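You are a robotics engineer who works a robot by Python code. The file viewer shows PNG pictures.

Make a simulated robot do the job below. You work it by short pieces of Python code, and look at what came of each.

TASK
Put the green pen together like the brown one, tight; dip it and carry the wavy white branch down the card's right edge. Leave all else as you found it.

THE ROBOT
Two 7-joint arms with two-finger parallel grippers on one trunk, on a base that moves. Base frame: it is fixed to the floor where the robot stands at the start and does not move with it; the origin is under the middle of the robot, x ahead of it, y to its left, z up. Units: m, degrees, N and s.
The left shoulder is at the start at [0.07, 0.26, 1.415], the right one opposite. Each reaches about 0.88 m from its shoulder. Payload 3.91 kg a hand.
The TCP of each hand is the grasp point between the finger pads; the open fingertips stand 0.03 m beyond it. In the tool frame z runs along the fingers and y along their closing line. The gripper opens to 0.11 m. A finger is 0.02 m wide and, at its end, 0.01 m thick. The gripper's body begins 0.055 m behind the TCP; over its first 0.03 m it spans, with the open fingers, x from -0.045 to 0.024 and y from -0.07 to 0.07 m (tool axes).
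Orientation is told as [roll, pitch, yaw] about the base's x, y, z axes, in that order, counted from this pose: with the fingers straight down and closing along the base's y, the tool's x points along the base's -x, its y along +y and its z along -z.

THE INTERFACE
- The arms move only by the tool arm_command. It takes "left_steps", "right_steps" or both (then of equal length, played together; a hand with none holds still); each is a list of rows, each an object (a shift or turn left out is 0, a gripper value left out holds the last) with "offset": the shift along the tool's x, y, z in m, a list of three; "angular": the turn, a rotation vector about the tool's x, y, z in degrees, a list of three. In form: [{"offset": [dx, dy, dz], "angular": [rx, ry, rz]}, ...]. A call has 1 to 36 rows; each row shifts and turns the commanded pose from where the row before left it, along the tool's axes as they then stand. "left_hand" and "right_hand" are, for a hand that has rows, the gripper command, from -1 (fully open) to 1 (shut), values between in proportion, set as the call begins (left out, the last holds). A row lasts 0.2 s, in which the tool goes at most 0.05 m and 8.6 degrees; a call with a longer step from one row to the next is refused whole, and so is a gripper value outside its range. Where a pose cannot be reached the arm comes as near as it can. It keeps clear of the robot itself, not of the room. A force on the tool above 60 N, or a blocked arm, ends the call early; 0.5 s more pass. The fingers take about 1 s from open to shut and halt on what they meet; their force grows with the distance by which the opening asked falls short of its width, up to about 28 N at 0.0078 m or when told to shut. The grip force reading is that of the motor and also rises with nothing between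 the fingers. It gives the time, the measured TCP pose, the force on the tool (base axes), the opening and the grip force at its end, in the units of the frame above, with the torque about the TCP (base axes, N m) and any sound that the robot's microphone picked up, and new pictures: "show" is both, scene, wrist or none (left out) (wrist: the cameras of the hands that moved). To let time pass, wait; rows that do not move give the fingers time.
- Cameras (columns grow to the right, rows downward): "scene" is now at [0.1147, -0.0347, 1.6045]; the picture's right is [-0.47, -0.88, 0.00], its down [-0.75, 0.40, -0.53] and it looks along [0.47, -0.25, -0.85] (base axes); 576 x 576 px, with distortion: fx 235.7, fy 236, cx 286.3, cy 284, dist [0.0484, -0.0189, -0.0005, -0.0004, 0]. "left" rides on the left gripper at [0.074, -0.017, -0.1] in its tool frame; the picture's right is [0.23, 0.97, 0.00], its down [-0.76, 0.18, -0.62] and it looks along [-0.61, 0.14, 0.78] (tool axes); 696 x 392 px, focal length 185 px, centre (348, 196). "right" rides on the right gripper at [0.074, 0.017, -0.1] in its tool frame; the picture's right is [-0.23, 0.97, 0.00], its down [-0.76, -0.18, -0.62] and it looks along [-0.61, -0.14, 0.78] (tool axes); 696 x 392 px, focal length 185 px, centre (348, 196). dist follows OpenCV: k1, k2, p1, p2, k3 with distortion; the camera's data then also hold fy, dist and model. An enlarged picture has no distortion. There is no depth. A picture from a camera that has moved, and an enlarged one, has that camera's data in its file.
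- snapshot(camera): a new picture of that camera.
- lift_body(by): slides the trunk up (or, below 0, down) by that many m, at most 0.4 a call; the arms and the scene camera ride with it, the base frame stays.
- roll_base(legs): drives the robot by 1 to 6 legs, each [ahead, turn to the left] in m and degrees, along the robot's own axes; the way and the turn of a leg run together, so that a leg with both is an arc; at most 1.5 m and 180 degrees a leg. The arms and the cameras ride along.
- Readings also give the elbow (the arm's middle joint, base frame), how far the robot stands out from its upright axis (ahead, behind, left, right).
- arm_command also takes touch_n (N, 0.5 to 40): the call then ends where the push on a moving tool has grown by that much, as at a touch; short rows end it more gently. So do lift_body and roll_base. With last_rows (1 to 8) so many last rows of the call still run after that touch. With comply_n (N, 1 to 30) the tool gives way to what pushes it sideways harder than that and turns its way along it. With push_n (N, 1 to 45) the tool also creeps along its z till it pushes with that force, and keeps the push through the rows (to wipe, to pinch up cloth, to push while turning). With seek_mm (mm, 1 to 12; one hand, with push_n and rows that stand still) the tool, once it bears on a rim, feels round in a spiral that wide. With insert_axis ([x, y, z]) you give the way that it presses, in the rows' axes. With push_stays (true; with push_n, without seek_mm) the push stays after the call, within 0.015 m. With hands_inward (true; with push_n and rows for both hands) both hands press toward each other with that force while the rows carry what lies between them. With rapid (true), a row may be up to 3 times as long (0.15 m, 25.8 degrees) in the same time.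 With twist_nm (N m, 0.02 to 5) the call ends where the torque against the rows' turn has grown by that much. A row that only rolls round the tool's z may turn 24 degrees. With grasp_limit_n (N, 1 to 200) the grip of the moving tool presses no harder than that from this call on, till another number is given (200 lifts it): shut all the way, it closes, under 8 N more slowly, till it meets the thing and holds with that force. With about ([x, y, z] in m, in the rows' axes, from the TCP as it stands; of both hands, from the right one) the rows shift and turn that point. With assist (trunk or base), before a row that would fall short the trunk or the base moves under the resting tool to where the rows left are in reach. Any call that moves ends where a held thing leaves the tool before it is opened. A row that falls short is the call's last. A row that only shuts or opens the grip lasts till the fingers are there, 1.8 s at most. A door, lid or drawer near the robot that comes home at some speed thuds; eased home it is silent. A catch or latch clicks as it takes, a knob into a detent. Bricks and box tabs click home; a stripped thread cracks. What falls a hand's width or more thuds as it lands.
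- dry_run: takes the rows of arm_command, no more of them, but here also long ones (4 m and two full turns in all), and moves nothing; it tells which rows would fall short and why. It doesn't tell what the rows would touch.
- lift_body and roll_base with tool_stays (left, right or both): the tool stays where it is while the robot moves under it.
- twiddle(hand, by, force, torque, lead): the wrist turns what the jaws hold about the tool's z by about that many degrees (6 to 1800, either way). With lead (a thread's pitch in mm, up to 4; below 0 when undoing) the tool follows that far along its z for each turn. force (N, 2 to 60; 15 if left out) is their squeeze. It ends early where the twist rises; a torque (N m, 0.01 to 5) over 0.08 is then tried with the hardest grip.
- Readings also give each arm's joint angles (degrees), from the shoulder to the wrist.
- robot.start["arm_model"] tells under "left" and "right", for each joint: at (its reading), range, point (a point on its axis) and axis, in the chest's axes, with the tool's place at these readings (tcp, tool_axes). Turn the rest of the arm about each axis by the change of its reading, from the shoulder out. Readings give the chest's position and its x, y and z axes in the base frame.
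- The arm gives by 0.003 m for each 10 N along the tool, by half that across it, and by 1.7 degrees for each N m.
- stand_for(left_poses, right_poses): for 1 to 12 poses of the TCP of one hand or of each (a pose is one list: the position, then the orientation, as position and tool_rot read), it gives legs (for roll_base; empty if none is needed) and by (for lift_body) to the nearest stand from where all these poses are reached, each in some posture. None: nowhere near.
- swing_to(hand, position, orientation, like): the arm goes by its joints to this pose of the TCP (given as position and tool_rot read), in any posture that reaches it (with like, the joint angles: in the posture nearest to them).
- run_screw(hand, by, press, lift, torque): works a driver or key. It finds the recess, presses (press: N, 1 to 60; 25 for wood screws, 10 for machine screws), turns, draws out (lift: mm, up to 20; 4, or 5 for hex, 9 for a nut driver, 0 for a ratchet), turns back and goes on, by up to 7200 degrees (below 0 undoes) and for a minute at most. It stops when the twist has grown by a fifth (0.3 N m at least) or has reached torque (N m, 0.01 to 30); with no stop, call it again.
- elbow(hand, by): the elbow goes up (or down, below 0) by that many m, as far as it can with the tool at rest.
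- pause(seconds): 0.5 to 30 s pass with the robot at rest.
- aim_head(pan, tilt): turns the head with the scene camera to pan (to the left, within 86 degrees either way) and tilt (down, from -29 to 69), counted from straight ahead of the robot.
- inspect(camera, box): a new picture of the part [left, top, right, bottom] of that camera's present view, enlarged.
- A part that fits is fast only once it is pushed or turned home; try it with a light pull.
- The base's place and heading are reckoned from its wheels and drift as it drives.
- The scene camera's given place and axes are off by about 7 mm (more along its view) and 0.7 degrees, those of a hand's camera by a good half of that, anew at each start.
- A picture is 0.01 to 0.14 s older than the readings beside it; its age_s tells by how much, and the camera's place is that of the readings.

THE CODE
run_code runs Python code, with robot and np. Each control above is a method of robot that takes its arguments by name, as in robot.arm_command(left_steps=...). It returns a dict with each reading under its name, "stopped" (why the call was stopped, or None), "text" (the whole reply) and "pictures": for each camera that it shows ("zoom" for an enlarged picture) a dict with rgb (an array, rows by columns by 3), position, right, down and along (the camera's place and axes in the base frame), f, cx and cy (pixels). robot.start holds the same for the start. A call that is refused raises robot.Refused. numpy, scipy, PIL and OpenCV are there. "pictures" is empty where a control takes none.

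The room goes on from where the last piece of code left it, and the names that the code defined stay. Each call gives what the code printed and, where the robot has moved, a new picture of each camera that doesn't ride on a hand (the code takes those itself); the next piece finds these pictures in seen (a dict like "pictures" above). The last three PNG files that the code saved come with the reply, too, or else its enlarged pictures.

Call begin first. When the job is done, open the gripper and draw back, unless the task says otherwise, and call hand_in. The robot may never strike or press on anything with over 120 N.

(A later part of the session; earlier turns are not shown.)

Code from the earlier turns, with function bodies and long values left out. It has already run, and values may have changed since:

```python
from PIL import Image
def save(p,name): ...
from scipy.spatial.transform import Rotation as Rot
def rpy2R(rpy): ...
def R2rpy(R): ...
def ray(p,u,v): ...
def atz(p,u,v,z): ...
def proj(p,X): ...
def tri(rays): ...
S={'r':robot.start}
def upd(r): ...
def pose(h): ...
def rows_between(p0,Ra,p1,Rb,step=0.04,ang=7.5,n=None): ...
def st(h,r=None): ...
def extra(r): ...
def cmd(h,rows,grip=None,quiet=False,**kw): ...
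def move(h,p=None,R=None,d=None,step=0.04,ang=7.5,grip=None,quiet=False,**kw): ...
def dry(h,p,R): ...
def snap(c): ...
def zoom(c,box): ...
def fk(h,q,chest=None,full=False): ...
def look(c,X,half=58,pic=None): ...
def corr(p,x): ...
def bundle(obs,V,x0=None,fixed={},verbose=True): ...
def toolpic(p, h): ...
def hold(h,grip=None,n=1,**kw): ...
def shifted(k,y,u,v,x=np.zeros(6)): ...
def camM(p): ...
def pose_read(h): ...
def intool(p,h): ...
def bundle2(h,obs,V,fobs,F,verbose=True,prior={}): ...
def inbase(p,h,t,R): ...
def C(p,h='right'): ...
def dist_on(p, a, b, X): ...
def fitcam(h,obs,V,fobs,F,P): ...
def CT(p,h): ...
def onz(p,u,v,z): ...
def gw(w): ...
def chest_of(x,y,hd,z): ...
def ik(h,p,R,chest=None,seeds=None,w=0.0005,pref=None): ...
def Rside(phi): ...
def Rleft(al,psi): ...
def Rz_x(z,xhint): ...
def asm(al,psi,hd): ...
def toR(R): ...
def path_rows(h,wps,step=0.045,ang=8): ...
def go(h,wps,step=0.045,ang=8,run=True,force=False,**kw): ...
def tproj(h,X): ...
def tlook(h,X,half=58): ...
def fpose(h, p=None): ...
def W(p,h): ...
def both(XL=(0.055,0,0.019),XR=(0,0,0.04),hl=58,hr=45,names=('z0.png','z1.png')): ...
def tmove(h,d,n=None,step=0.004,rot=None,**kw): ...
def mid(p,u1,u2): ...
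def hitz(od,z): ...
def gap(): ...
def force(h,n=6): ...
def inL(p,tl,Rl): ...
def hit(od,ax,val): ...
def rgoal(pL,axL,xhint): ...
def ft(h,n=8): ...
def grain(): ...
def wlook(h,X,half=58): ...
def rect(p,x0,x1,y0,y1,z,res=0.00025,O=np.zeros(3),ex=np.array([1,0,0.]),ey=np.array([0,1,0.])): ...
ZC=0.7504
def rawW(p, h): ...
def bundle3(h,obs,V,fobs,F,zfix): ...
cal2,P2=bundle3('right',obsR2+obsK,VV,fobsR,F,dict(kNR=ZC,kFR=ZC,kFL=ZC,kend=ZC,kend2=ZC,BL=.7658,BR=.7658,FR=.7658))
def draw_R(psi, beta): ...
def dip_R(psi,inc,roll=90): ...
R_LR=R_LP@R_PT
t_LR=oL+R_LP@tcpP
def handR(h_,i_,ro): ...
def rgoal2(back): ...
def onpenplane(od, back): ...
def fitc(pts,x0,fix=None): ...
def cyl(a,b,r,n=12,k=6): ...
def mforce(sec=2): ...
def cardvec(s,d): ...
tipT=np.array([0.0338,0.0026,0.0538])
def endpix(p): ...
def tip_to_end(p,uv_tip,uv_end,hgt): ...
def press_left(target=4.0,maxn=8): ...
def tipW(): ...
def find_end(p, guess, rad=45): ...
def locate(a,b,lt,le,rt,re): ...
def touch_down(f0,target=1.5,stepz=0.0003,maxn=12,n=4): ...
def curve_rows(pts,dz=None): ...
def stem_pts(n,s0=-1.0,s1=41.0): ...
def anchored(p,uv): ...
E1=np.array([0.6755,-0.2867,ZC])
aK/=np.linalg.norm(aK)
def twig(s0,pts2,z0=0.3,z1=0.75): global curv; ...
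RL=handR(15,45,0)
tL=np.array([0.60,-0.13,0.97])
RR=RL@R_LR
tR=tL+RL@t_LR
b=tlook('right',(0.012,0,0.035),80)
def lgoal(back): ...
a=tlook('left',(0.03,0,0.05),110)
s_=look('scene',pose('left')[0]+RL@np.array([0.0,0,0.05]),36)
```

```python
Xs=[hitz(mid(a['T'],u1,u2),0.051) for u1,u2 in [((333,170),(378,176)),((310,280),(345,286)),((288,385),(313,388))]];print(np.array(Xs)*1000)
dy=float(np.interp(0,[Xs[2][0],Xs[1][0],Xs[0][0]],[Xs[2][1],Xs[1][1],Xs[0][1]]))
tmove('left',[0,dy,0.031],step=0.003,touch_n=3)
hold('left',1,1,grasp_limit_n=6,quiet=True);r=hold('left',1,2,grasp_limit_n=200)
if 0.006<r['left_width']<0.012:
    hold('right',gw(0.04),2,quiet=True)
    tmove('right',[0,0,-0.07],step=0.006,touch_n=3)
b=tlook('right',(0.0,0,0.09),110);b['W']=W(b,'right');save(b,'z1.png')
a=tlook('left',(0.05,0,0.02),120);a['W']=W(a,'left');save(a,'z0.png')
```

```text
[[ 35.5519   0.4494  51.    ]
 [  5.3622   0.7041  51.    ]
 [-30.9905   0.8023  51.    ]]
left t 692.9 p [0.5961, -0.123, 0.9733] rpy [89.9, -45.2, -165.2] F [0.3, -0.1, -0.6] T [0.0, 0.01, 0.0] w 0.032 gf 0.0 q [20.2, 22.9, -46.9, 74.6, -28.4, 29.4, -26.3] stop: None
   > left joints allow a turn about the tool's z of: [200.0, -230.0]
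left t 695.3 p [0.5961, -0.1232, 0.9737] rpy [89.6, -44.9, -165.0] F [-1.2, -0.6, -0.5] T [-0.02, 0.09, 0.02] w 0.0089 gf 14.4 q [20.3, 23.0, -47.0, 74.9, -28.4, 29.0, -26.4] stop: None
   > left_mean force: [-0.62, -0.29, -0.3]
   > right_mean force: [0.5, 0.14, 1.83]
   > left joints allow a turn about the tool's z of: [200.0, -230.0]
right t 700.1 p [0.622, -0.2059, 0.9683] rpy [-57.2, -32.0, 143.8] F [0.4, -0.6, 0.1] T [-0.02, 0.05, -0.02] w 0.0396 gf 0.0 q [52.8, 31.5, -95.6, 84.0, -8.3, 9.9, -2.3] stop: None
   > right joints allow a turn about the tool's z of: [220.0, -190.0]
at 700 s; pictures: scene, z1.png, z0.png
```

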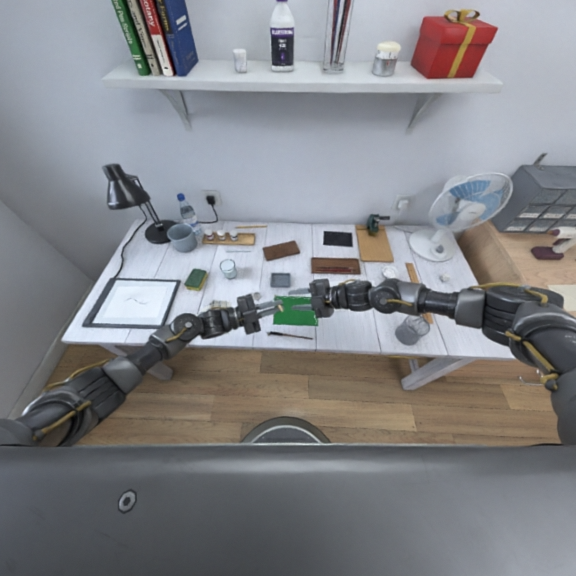

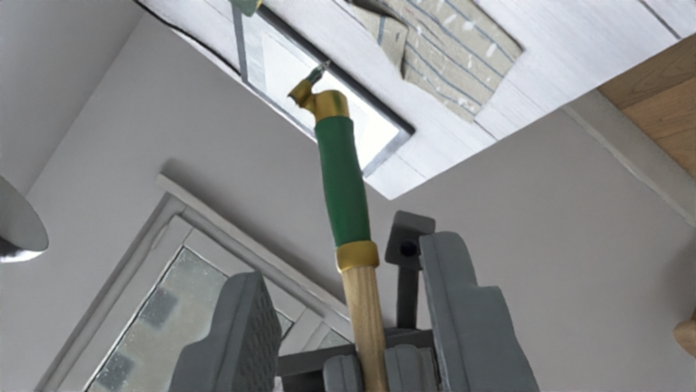

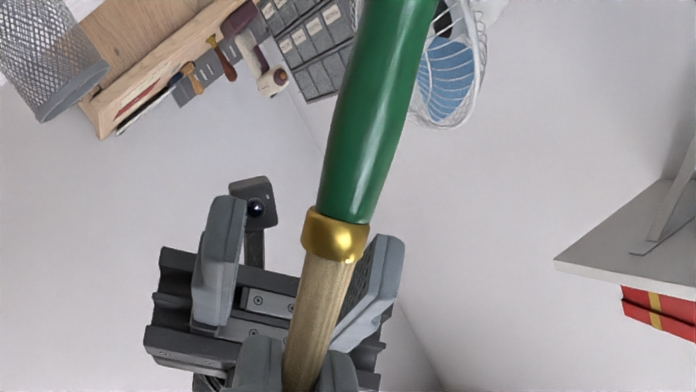

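```python
tl,Rl=fpose('left');bl=inL(b['W'],tl,Rl)
print('tip',hit(ray(bl,329,60),0,0.113)*1000,'griptop',hit(mid(bl,(314,125),(353,120)),0,0.088)*1000,'ring',hit(mid(bl,(336,257),(378,252)),0,0.042)*1000,'ring by left',hitz(mid(a['T'],(303,228),(368,243)),0.021)*1000)
tmove('right',[0,0,-0.05],step=0.02,quiet=True)
go('left',[([0.56,0.08,0.98],None)])
go('right',[([0.66,-0.27,0.92],[0,-25,20])],grip=-1)
r=upd(robot.elbow(hand='right',by=-0.15));st('right');print(r['right_elbow'])
go('right',[([0.69,-0.23,0.88],[0,-10,10])])
kb=wlook('right',[0.70,-0.21,0.75],150)
img=rect(kb['W'],0.615,0.795,-0.32,-0.10,ZC);Image.fromarray(img).save('z0.png')
k2=wlook('right',[0.665,-0.285,0.75],58);Image.fromarray(rect(k2['W'],0.62,0.715,-0.305,-0.255,ZC,res=0.000125)).save('z1.png')
```

```text
tip [113.      -2.0617  17.7   ] griptop [88.     -0.7084 24.3113] ring [42.     -1.6873 29.8292] ring by left [41.406  -0.1122 21.    ]
left t 702.5 p [0.5601, 0.0825, 0.9792] rpy [89.6, -44.8, -164.9] F [0.1, -0.5, -0.4] T [-0.01, -0.02, -0.03] w 0.0089 gf 14.0 q [12.6, 44.7, -41.4, 78.2, -31.6, 48.4, -25.5] stop: None
   > left joints allow a turn about the tool's z of: [210.0, -220.0]
right t 705.8 p [0.661, -0.2711, 0.9194] rpy [0.0, -24.5, 20.5] F [-0.1, 0.1, -0.5] T [0.0, -0.03, 0.03] w 0.11 gf 0.0 q [47.7, 21.1, -71.5, 80.2, -50.7, -45.0, 94.7] stop: None
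   > right joints allow a turn about the tool's z of: [180.0, -310.0]
right t 707.8 p [0.6615, -0.2726, 0.9193] rpy [0.0, -24.5, 20.5] F [0.0, -0.8, -0.2] T [-0.01, 0.01, -0.02] w 0.11 gf 0.1 q [17.4, -0.2, -14.7, 83.5, -29.7, -74.1, 21.5] stop: None
[0.2998, -0.3955, 1.0723]
right t 709.0 p [0.6897, -0.2269, 0.8821] rpy [-0.1, -10.0, 9.9] F [0.4, -0.3, 0.7] T [0.03, -0.01, -0.01] w 0.11 gf 0.1 q [30.6, -6.8, -22.5, 56.3, -17.4, -76.6, 27.2] stop: None
   > right joints allow a turn about the tool's z of: [50.0, -320.0]
at 709 s; pictures: scene, z0.png, z1.png
```

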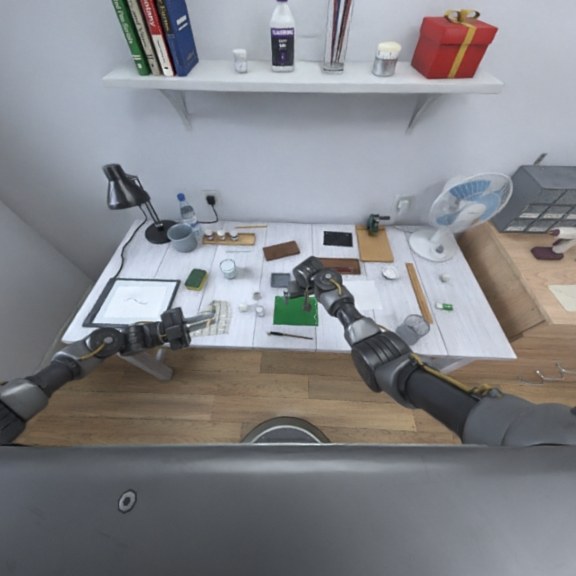

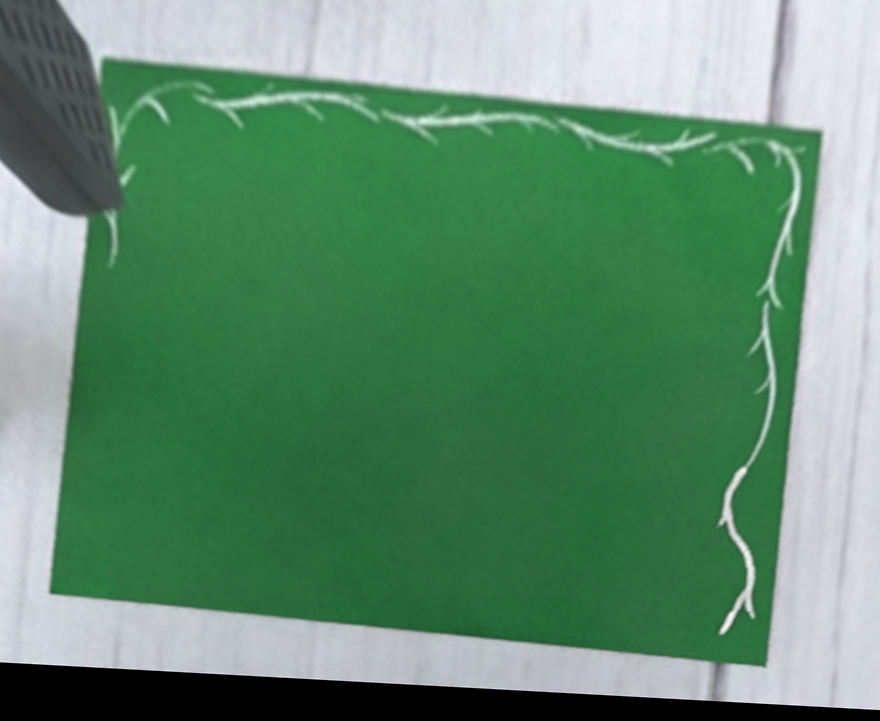

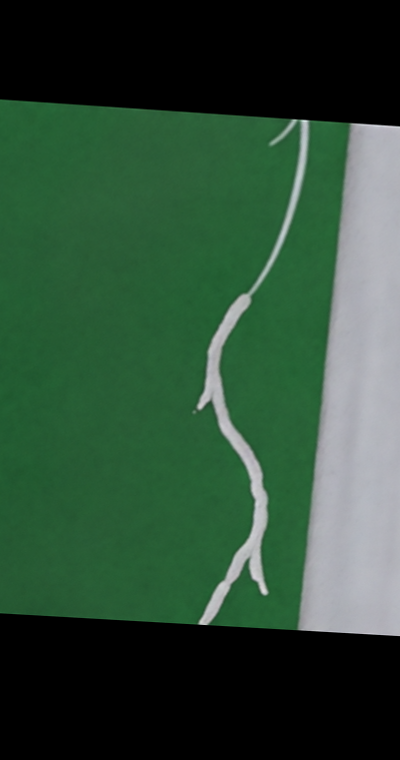

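```python
hold('left',1,3,grasp_limit_n=200)
go('right',[([0.55,-0.40,0.97],[0,-35,-3])])
go('left',[([0.56,0.06,0.99],[0,-45,0])])
print(S['r']['left_elbow'],S['r']['right_elbow'])
for h in ('left','right'):
    if S['r'][h+'_elbow'][2]>1.10:
        r=upd(robot.elbow(hand=h,by=1.07-S['r'][h+'_elbow'][2]));st(h);print(r[h+'_elbow'])
r=upd(robot.roll_base(legs=[[0,-2.6],[0.36,0]]));st('left');st('right');extra(r);print(r['robot x, y, heading'],r['chest position'])
```

```text
left t 709.6 p [0.56, 0.0813, 0.9793] rpy [89.6, -44.8, -165.0] F [-0.4, -0.3, 0.1] T [0.0, 0.0, 0.01] w 0.0089 gf 14.4 q [12.7, 44.7, -41.3, 78.3, -31.6, 48.3, -25.4] stop: None
   > left_mean force: [-0.2, 0.51, -0.25]
   > right_mean force: [-0.14, -0.09, 0.21]
   > left joints allow a turn about the tool's z of: [210.0, -220.0]
right t 712.3 p [0.5497, -0.4042, 0.9663] rpy [0.3, -35.0, -3.2] F [0.3, -0.1, -0.1] T [-0.02, -0.01, 0.03] w 0.11 gf 0.0 q [-4.8, 14.7, -11.4, 117.5, -15.6, -75.0, 33.2] stop: None
   > right joints allow a turn about the tool's z of: [100.0, -330.0]
left t 715.6 p [0.5595, 0.0586, 0.9896] rpy [-0.1, -45.0, -0.2] F [0.0, 0.1, -0.9] T [0.0, 0.0, 0.0] w 0.0089 gf 14.6 q [-11.4, -3.2, -16.7, 122.5, 40.3, -62.0, -27.6] stop: None
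   > left joints allow a turn about the tool's z of: [180.0, -30.0]
[0.139, 0.0966, 1.0466] [0.151, -0.4861, 1.0555]
left t 718.5 p [0.9277, 0.0044, 0.9902] rpy [0.1, -45.0, -2.5] F [-0.1, -0.2, 0.0] T [-0.02, -0.01, -0.05] w 0.0089 gf 14.5 q [-11.3, -3.4, -16.8, 122.3, 40.7, -61.7, -28.1] stop: None
right t 718.5 p [0.8981, -0.4577, 0.9669] rpy [0.3, -35.1, -5.5] F [-0.2, 0.3, 0.2] T [0.02, 0.0, 0.0] w 0.11 gf 0.0 q [-4.8, 14.8, -11.5, 117.5, -15.5, -75.0, 33.2] stop: None
[0.4646, -0.1706, -5.5] [0.4618, -0.1678, 1.4238]
at 718 s; pictures: scene
```

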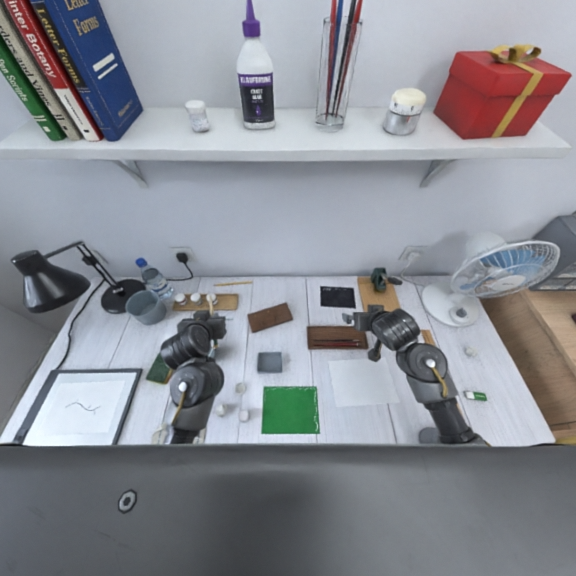

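```python
Rp=rpy2R([0,0,103.3]);R1=Rot.from_rotvec(np.radians(-45)*np.array([-0.23,0.973,0])).as_matrix()@Rp
ok=go('left',[([0.99,-0.02,1.03],R1)])
go('right',[([0.97,-0.36,1.0],[0,-35,20])])
if ok:
    r=upd(robot.lift_body(by=-0.10));st('left');print(r['chest position'])
    go('right',[([1.0,-0.27,0.845],[0,-25,75])])
    b=wlook('right',[1.01,-0.165,0.775],58);save(b,'z0.png')
```

```text
DRY: left hand would fall short: row 12, 13 (row 12: the arm would meet the robot's body; short by 0.005 m and 6.0 degrees; another posture of the arm reaches the last pose; with assist the robot looks for a place from which the rows are in reach)
right t 720.7 p [0.9722, -0.3593, 1.0001] rpy [-0.5, -35.1, 20.2] F [0.4, -0.1, 0.2] T [0.0, -0.02, 0.01] w 0.11 gf 0.1 q [23.9, 20.9, -30.1, 105.8, -67.5, -62.9, 80.2] stop: None
   > right joints allow a turn about the tool's z of: [130.0, -310.0]
at 721 s; pictures: scene
```

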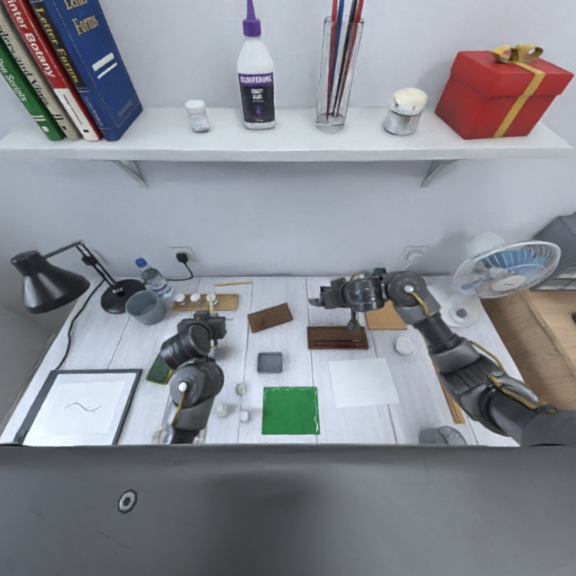

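```python
r=upd(robot.elbow(hand='left',by=0.03));st('left')
R1=Rot.from_rotvec(np.radians(-55)*np.array([-0.23,0.973,0])).as_matrix()@Rp
ok=go('left',[([1.03,-0.04,1.01],R1)])
if ok:
    r=upd(robot.lift_body(by=-0.09));st('left');print(r['chest position'])
    go('right',[([1.0,-0.27,0.845],[0,-25,75])])
    b=wlook('right',[1.01,-0.165,0.775],58);save(b,'z0.png')
```

```text
left t 722.1 p [0.9289, 0.0043, 0.9883] rpy [0.1, -45.0, -2.6] F [-0.1, -0.8, -0.5] T [-0.01, 0.01, 0.02] w 0.0089 gf 14.4 q [7.1, 26.1, -58.6, 121.0, 70.7, -67.4, -6.1] stop: None
left t 725.2 p [1.0298, -0.0413, 1.0121] rpy [-54.9, 0.2, 103.3] F [-0.2, -0.2, -0.7] T [-0.03, 0.01, 0.0] w 0.0089 gf 14.7 q [9.4, -2.6, -35.7, 100.9, 69.4, -47.6, 68.7] stop: None
   > left joints allow a turn about the tool's z of: [250.0, -30.0]
left t 726.9 p [1.0303, -0.0403, 0.9216] rpy [-54.9, 0.1, 103.1] F [1.5, 0.1, 0.0] T [0.0, -0.01, 0.0] w 0.0089 gf 14.3 q [9.3, -2.8, -35.4, 101.1, 69.2, -47.5, 68.3] stop: None
[0.4644, -0.168, 1.333]
right t 729.4 p [1.0004, -0.27, 0.8457] rpy [0.4, -25.1, 74.8] F [0.4, 0.0, -1.0] T [-0.03, 0.01, -0.02] w 0.11 gf 0.0 q [43.1, 10.9, -46.2, 65.9, -72.9, -34.0, 32.5] stop: None
   > right joints allow a turn about the tool's z of: [170.0, -260.0]
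at 729 s; pictures: scene, z0.png
```

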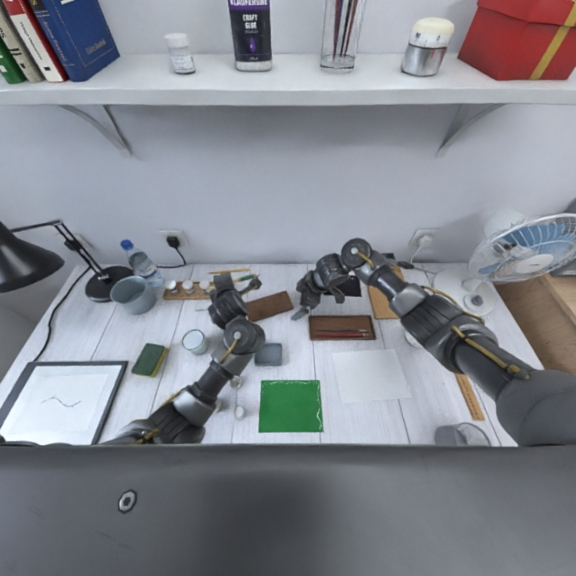

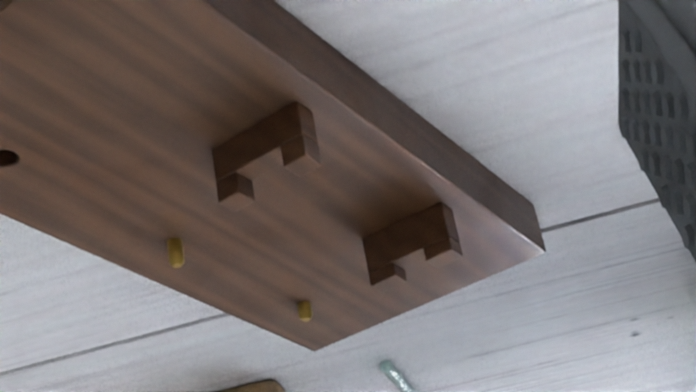

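```python
Bw=b['W']
print('FL corner',atz(Bw,545,250,0.7658),'BL',atz(Bw,314,351,0.7658),P2['BL'],'hole',atz(Bw,5,158,0.7658))
nrm=np.array([0.973,0.2306,0]);td=np.array([0.2306,-0.973,0])
res_={}
for nm,base,pts in [('c1',[(211,148),(296,100)],[(237,172),(279,147),(283,166),(240,192),(219,202),(305,155)]),('c2',[(362,237),(441,202)],[(393,262),(423,247),(426,260),(395,274),(371,285),(451,249)])]:
    B=[atz(Bw,*p_,0.7658) for p_ in base];c0=(B[0]+B[1])/2;print(nm,B,np.linalg.norm(B[0]-B[1]))
    for p_ in pts:
        o,d=ray(Bw,*p_);X=o+d*((c0-o)@td)/(d@td);print('   ',p_,round((X-c0)@nrm*1000,1),round(X[2],4))
    res_[nm]=c0
print(res_,np.linalg.norm(res_['c1']-res_['c2']))
```

```text
FL corner [ 0.9781 -0.0921  0.7658] BL [ 1.0544 -0.0717  0.7658] [ 1.0518 -0.0776  0.7658] hole [ 1.0707 -0.2093  0.7658]
c1 [array([ 1.0321, -0.1869,  0.7658]), array([ 1.0096, -0.192 ,  0.7658])] 0.02303182408451794
    (237, 172) 5.6 0.7751
    (279, 147) -5.7 0.7747
    (283, 166) -6.0 0.7796
    (240, 192) 5.5 0.7802
    (219, 202) 11.2 0.7799
    (305, 155) -11.6 0.7798
c2 [array([ 1.0175, -0.1295,  0.7658]), array([ 0.9952, -0.1338,  0.7658])] 0.022689392075977036
    (393, 262) 4.4 0.7761
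    (423, 247) -4.4 0.7757
    (426, 260) -4.4 0.7794
    (395, 274) 4.5 0.7795
    (371, 285) 11.6 0.7796
    (451, 249) -11.4 0.7794
{'c1': array([ 1.0209, -0.1894,  0.7658]), 'c2': array([ 1.0064, -0.1316,  0.7658])} 0.05958680824530599
at 729 s; pictures: none, as the robot has not moved
```

```python
c1=res_['c1']-0.0025*td;c2=res_['c2']-0.0025*td;td2=(c1-c2)/np.linalg.norm(c1-c2);yawP=np.degrees(np.arctan2(-td2[1],-td2[0]));print(yawP)
go('right',[([0.94,-0.30,0.85],[0,-35,48])])
tP=c2-0.0165*td2;Rp=rpy2R([0,0,yawP])
R2=Rot.from_rotvec(np.radians(-20)*np.array([-0.23,0.973,0])).as_matrix()@Rp
ok=go('left',[([tP[0]+0.01,tP[1]+0.01,0.87],R2),([tP[0],tP[1],0.83],Rp)],step=0.02,ang=6)
b=wlook('right',c1+[0,0,0.03],100);save(b,'z0.png')
a=tlook('left',(0.05,0,0.045),110);a['W']=W(a,'left');save(a,'z1.png')
```

```text
104.07142115602018
right t 730.7 p [0.9382, -0.3002, 0.8489] rpy [-0.6, -34.9, 48.2] F [0.4, 0.4, -0.4] T [0.01, -0.02, 0.02] w 0.11 gf 0.1 q [21.9, 21.1, -38.0, 97.4, -56.7, -46.1, 49.1] stop: None
   > right joints allow a turn about the tool's z of: [150.0, -270.0]
DRY: left hand would fall short: row 3, 4, 5, 6, 8, 9, 10 (row 3: the arm would meet the robot's body; short by 0.012 m and 5.0 degrees; another posture of the arm reaches the last pose; with assist the robot looks for a place from which the rows are in reach)
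at 731 s; pictures: scene, z0.png, z1.png
```

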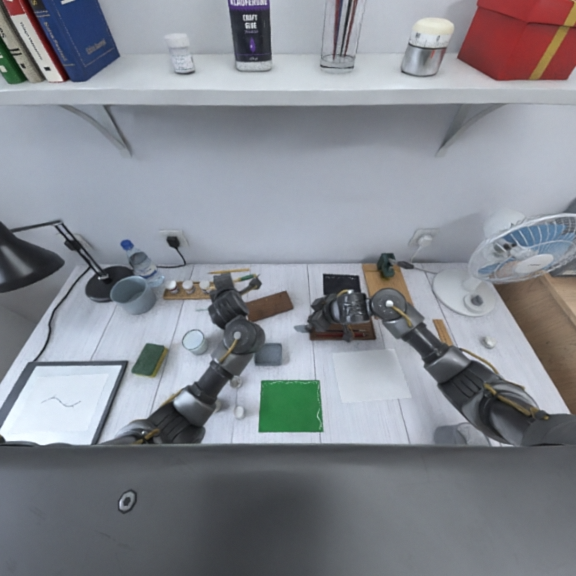

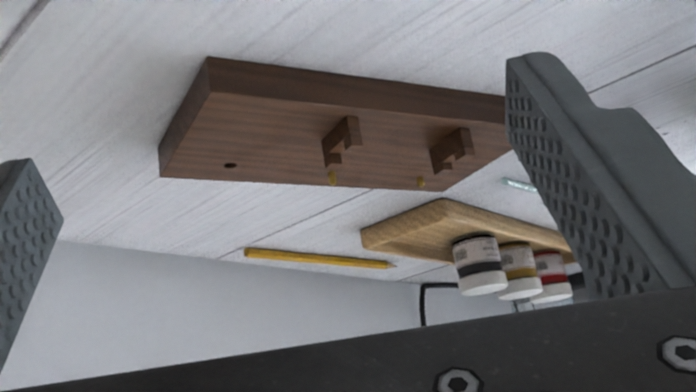

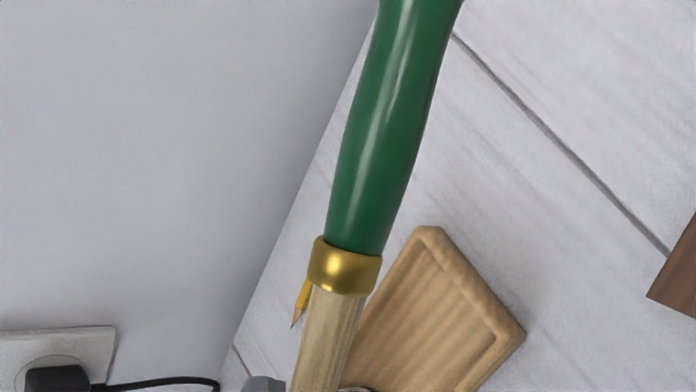

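```python
r=upd(robot.lift_body(by=0.08,tool_stays='both'));st('left');st('right');print(r['chest position'])
ok=go('left',[([tP[0]+0.015,tP[1]+0.01,0.87],Rot.from_rotvec(np.radians(-30)*np.array([-0.23,0.973,0])).as_matrix()@Rp),([tP[0],tP[1],0.83],Rp)],step=0.02,ang=6)
b=wlook('right',c1+[0,0,0.03],100);save(b,'z0.png')
a=tlook('left',(0.05,0,0.045),110);a['W']=W(a,'left');save(a,'z1.png')
```

```text
left t 732.5 p [1.0292, -0.0402, 0.9194] rpy [-54.9, 0.1, 103.1] F [-0.1, 0.3, -0.6] T [0.0, 0.0, 0.01] w 0.0089 gf 14.1 q [6.4, -0.6, -34.7, 88.2, 54.3, -39.8, 88.6] stop: None
right t 732.5 p [0.9404, -0.2988, 0.8485] rpy [-0.1, -35.2, 48.2] F [-0.6, 0.6, 0.1] T [0.01, -0.01, -0.01] w 0.11 gf 0.1 q [18.4, 19.4, -41.8, 84.1, -39.7, -38.3, 31.2] stop: None
[0.4644, -0.1682, 1.4116]
left t 735.9 p [1.0019, -0.1143, 0.8296] rpy [0.1, -0.2, 104.3] F [-0.3, 0.2, -0.3] T [0.04, 0.01, 0.0] w 0.0089 gf 14.0 q [22.7, -10.1, -17.5, 59.4, 21.6, -83.9, 108.5] stop: None
   > left joints allow a turn about the tool's z of: [360.0, 0.0]
at 736 s; pictures: scene, z0.png, z1.png
```

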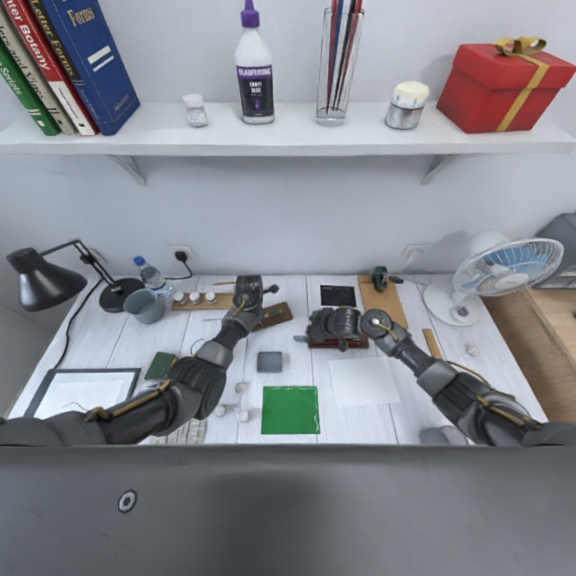

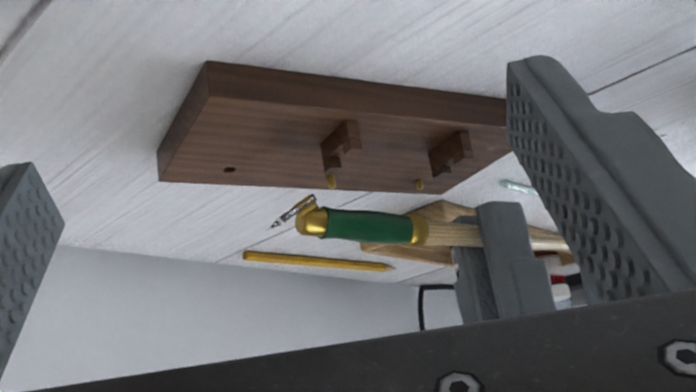

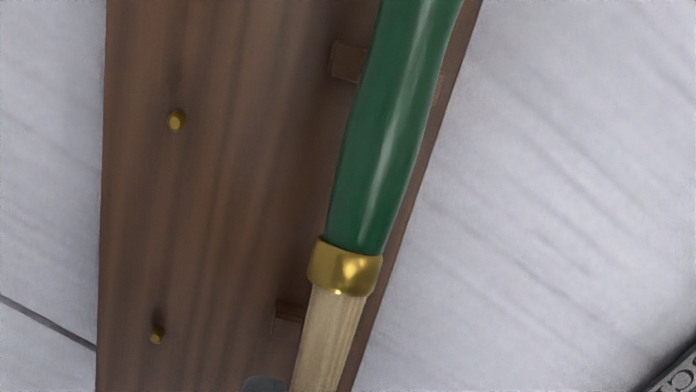

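```python
tl,Rl=fpose('left');bl=inL(b['W'],tl,Rl)
for nm,uv in dict(plug=(311,222),ring=(416,229),tail=(478,236)).items(): print(nm,hit(ray(bl,*uv),1,0)*1000)
zt=tl[2]-0.780
for nm,uv in dict(c1a=(334,43),c1b=(329,76),c1r=(446,76),c2a=(275,314),c2b=(270,333)).items(): print(nm,atz(a['T'],*uv,zt)*1000)
print(Rl.T@(c1-tl)*1000,Rl.T@(c2-tl)*1000)
for u1,u2 in [((352,100),(427,118)),((311,290),(362,300))]: print(hitz(mid(a['T'],u1,u2),0.021)*1000)
```

```text
plug [95.1519  0.     21.8538]
ring [43.9478  0.     19.7492]
tail [10.1715  0.     16.9556]
c1a [ 75.536  -10.1413  49.8488]
c1b [70.0618 -9.6921 49.8488]
c1r [75.4745 14.0722 49.8488]
c2a [ 17.9087 -10.0875  49.8488]
c2b [ 12.5165 -10.3081  49.8488]
[76.2404  0.6656 63.7838] [16.6546  0.3903 63.9918]
[68.883  -0.0132 21.    ]
[35.7031 -0.1747 21.    ]
at 736 s; pictures: none, as the robot has not moved
```

```python
tmove('left',[-0.003,0.0013,0.018],step=0.006,rot=[0,2.4,0],touch_n=3)
b=wlook('right',c1+[0,0.01,0.02],58);save(b,'z0.png')
move('left',d=[0,0,-0.016],step=0.0006,touch_n=1.5)
print(fpose('left')[0],force('left'))
b=wlook('right',c1+[0,0.01,0.015],58);save(b,'z1.png')
a=tlook('left',(0.045,0,0.025),110);a['W']=W(a,'left');save(a,'z2.png')
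```

```text
left t 737.2 p [1.001, -0.1108, 0.8126] rpy [-0.2, 2.4, 104.4] F [0.0, -1.0, 0.2] T [0.03, -0.02, -0.01] w 0.0089 gf 14.5 q [21.3, -9.2, -13.6, 59.0, 9.5, -80.2, 116.6] stop: None
   > left joints allow a turn about the tool's z of: [360.0, 0.0]
left t 742.6 p [1.0003, -0.1131, 0.8004] rpy [-0.1, 2.4, 104.4] F [0.1, 0.0, -0.5] T [-0.01, -0.02, -0.03] w 0.0089 gf 14.6 q [21.9, -9.7, -12.8, 55.4, 9.3, -77.2, 116.4] stop: stopped in row 24 (left hand): the force on the tool changed by as much as was asked; the commanded pose now lies on the row's line, as far along as the tool got
   > left joints allow a turn about the tool's z of: [360.0, 0.0]
   > stopped in row 24 (left hand): the force on the tool changed by as much as was asked; the commanded pose now lies on the row's line, as far along as the tool got
[ 1.0008 -0.1117  0.7999] [-0.67 -0.51  0.35]
at 744 s; pictures: scene, z0.png, z1.png, z2.png
```

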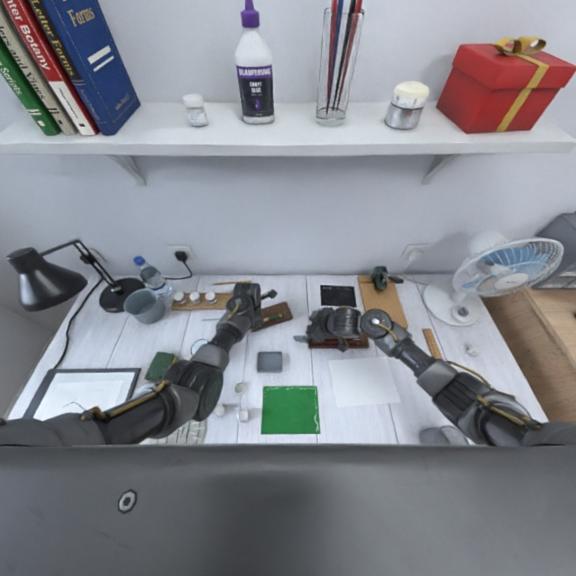

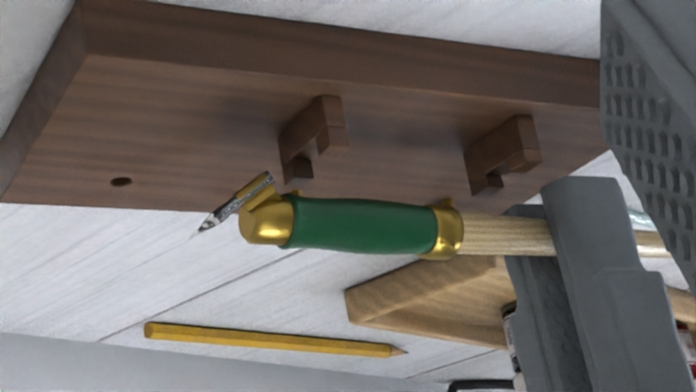

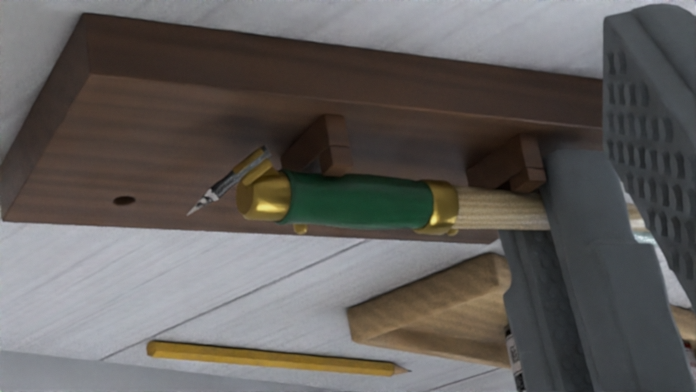

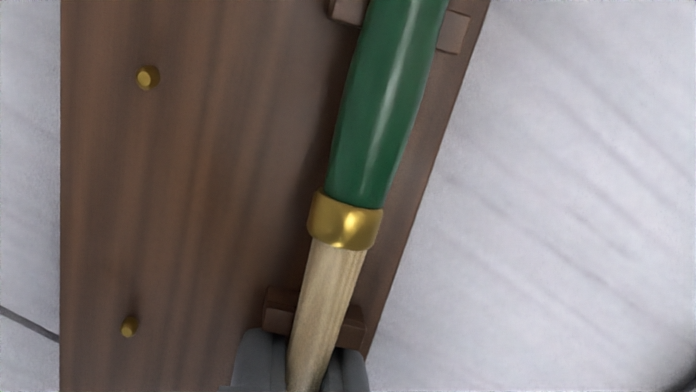

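```python
hold('left',gw(0.014),3,quiet=True)
hold('left',gw(0.026),5)
b=wlook('right',c1+[0,0.01,0.015],58);save(b,'z0.png')
move('left',d=[0,0,0.035],step=0.004,touch_n=2)
upd(robot.pause(seconds=3))
b=wlook('right',c1+[0,0.03,0.015],85);save(b,'z1.png')
```

```text
left t 746.5 p [0.9997, -0.1106, 0.8004] rpy [0.0, 2.5, 104.4] F [0.4, -0.3, -0.5] T [-0.01, -0.03, 0.0] w 0.0255 gf 0.1 q [22.0, -9.6, -12.7, 55.3, 9.3, -77.2, 116.3] stop: None
   > left_mean force: [0.09, 0.25, -0.16]
   > right_mean force: [-0.02, 0.02, -0.01]
   > left joints allow a turn about the tool's z of: [360.0, 0.0]
left t 748.6 p [1.0013, -0.1104, 0.8349] rpy [-0.2, 2.5, 104.2] F [1.1, 0.5, 0.4] T [0.04, -0.01, 0.0] w 0.0255 gf 0.1 q [20.7, -8.9, -14.7, 64.2, 11.1, -84.7, 115.8] stop: None
   > left joints allow a turn about the tool's z of: [360.0, 0.0]
at 752 s; pictures: scene, z0.png, z1.png
```

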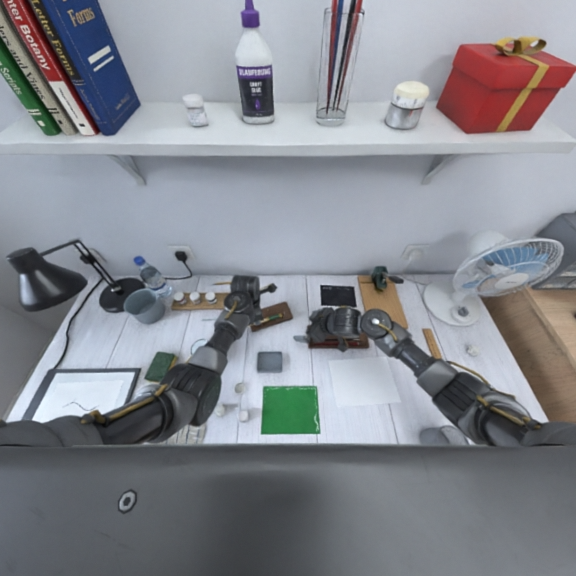

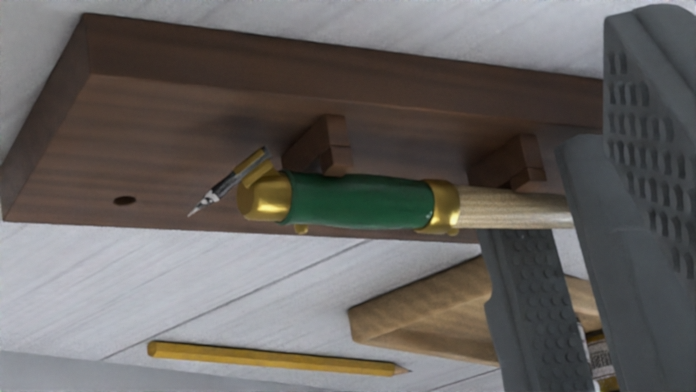

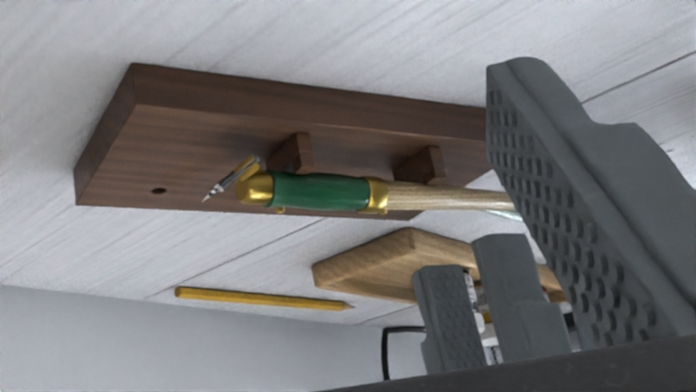

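```python
go('left',[([1.02,-0.10,0.89],Rot.from_rotvec(np.radians(-30)*np.array([-0.23,0.973,0])).as_matrix()@Rp),([0.97,0.03,0.99],[0,-50,0])],step=0.03,ang=7)
hold('left',-1,1,quiet=True)
go('right',[([0.93,-0.40,0.98],[0,-45,0])])
print(S['r']['left_elbow'],S['r']['right_elbow'])
z1=look('scene',[1.03,-0.16,0.78],32);save(z1,'z0.png')
r=upd(robot.roll_base(legs=[[-0.45,0]]));st('left');st('right');extra(r);print(r['robot x, y, heading'])
z2=look('scene',[0.85,-0.15,0.75],85);save(z2,'z1.png')
z3=look('scene',[0.69,-0.18,0.75],36);save(z3,'z2.png')
```

```text
left t 756.9 p [0.9678, 0.0279, 0.9902] rpy [0.1, -50.0, 0.0] F [0.0, 0.0, 0.0] T [0.01, 0.02, -0.01] w 0.0255 gf 0.0 q [78.9, 32.2, -146.4, 119.5, 21.6, -80.0, 117.8] stop: None
   > left joints allow a turn about the tool's z of: [360.0, -190.0]
right t 760.3 p [0.9298, -0.401, 0.98] rpy [-0.2, -45.0, 0.0] F [0.0, -0.8, 0.4] T [0.04, 0.0, 0.02] w 0.11 gf 0.0 q [7.4, 27.0, -45.9, 116.9, 23.0, -68.4, 24.8] stop: None
   > right joints allow a turn about the tool's z of: [110.0, -330.0]
[0.8926, 0.2404, 1.323] [0.5585, -0.5923, 1.0713]
left t 763.2 p [0.5316, 0.0646, 0.9901] rpy [0.1, -49.9, 0.0] F [-0.4, 0.3, -0.2] T [0.0, -0.01, 0.0] w 0.1102 gf 0.1 q [78.8, 32.4, -146.1, 119.4, 21.5, -79.9, 117.6] stop: None
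right t 763.2 p [0.4928, -0.3646, 0.9787] rpy [-0.3, -44.9, 0.0] F [0.0, 0.5, 0.1] T [-0.03, 0.02, 0.03] w 0.11 gf 0.1 q [7.4, 27.0, -45.9, 116.8, 23.0, -68.3, 24.8] stop: None
[0.0254, -0.1338, -5.7]
at 763 s; pictures: scene, z0.png, z1.png, z2.png
```

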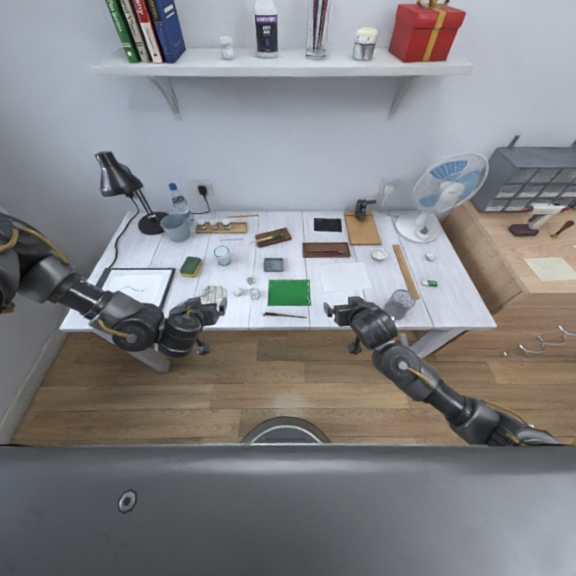

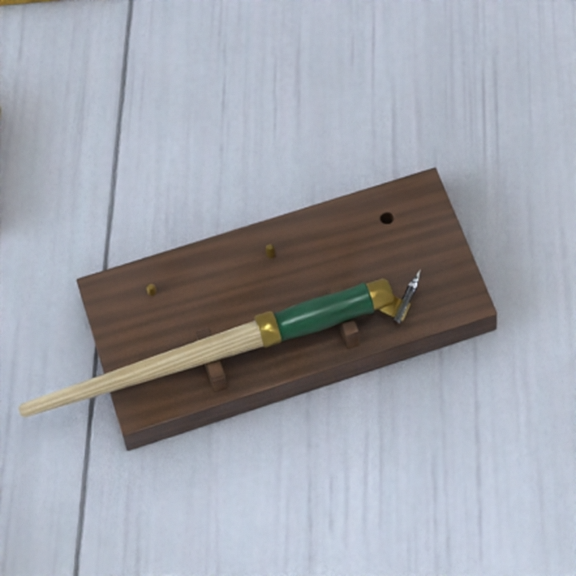

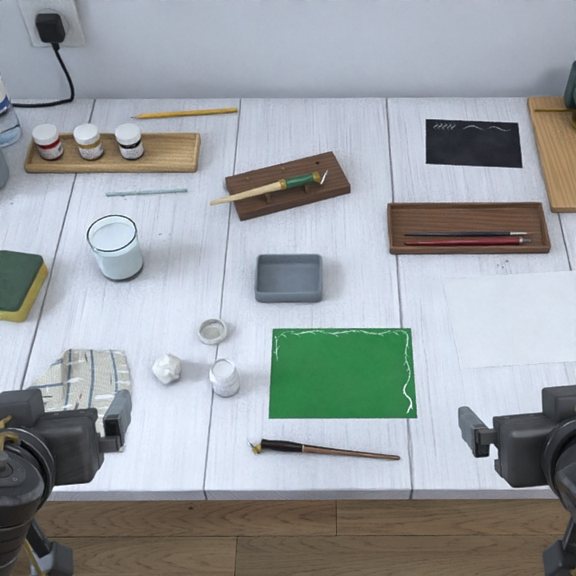

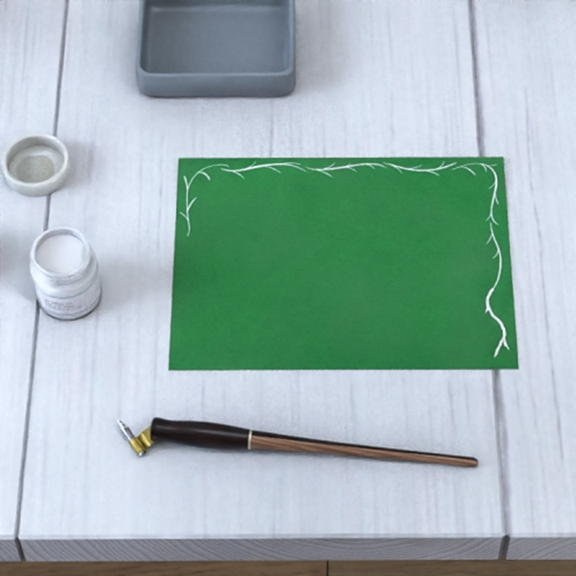

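Request:
hand_in()

```text
Handed in.
```

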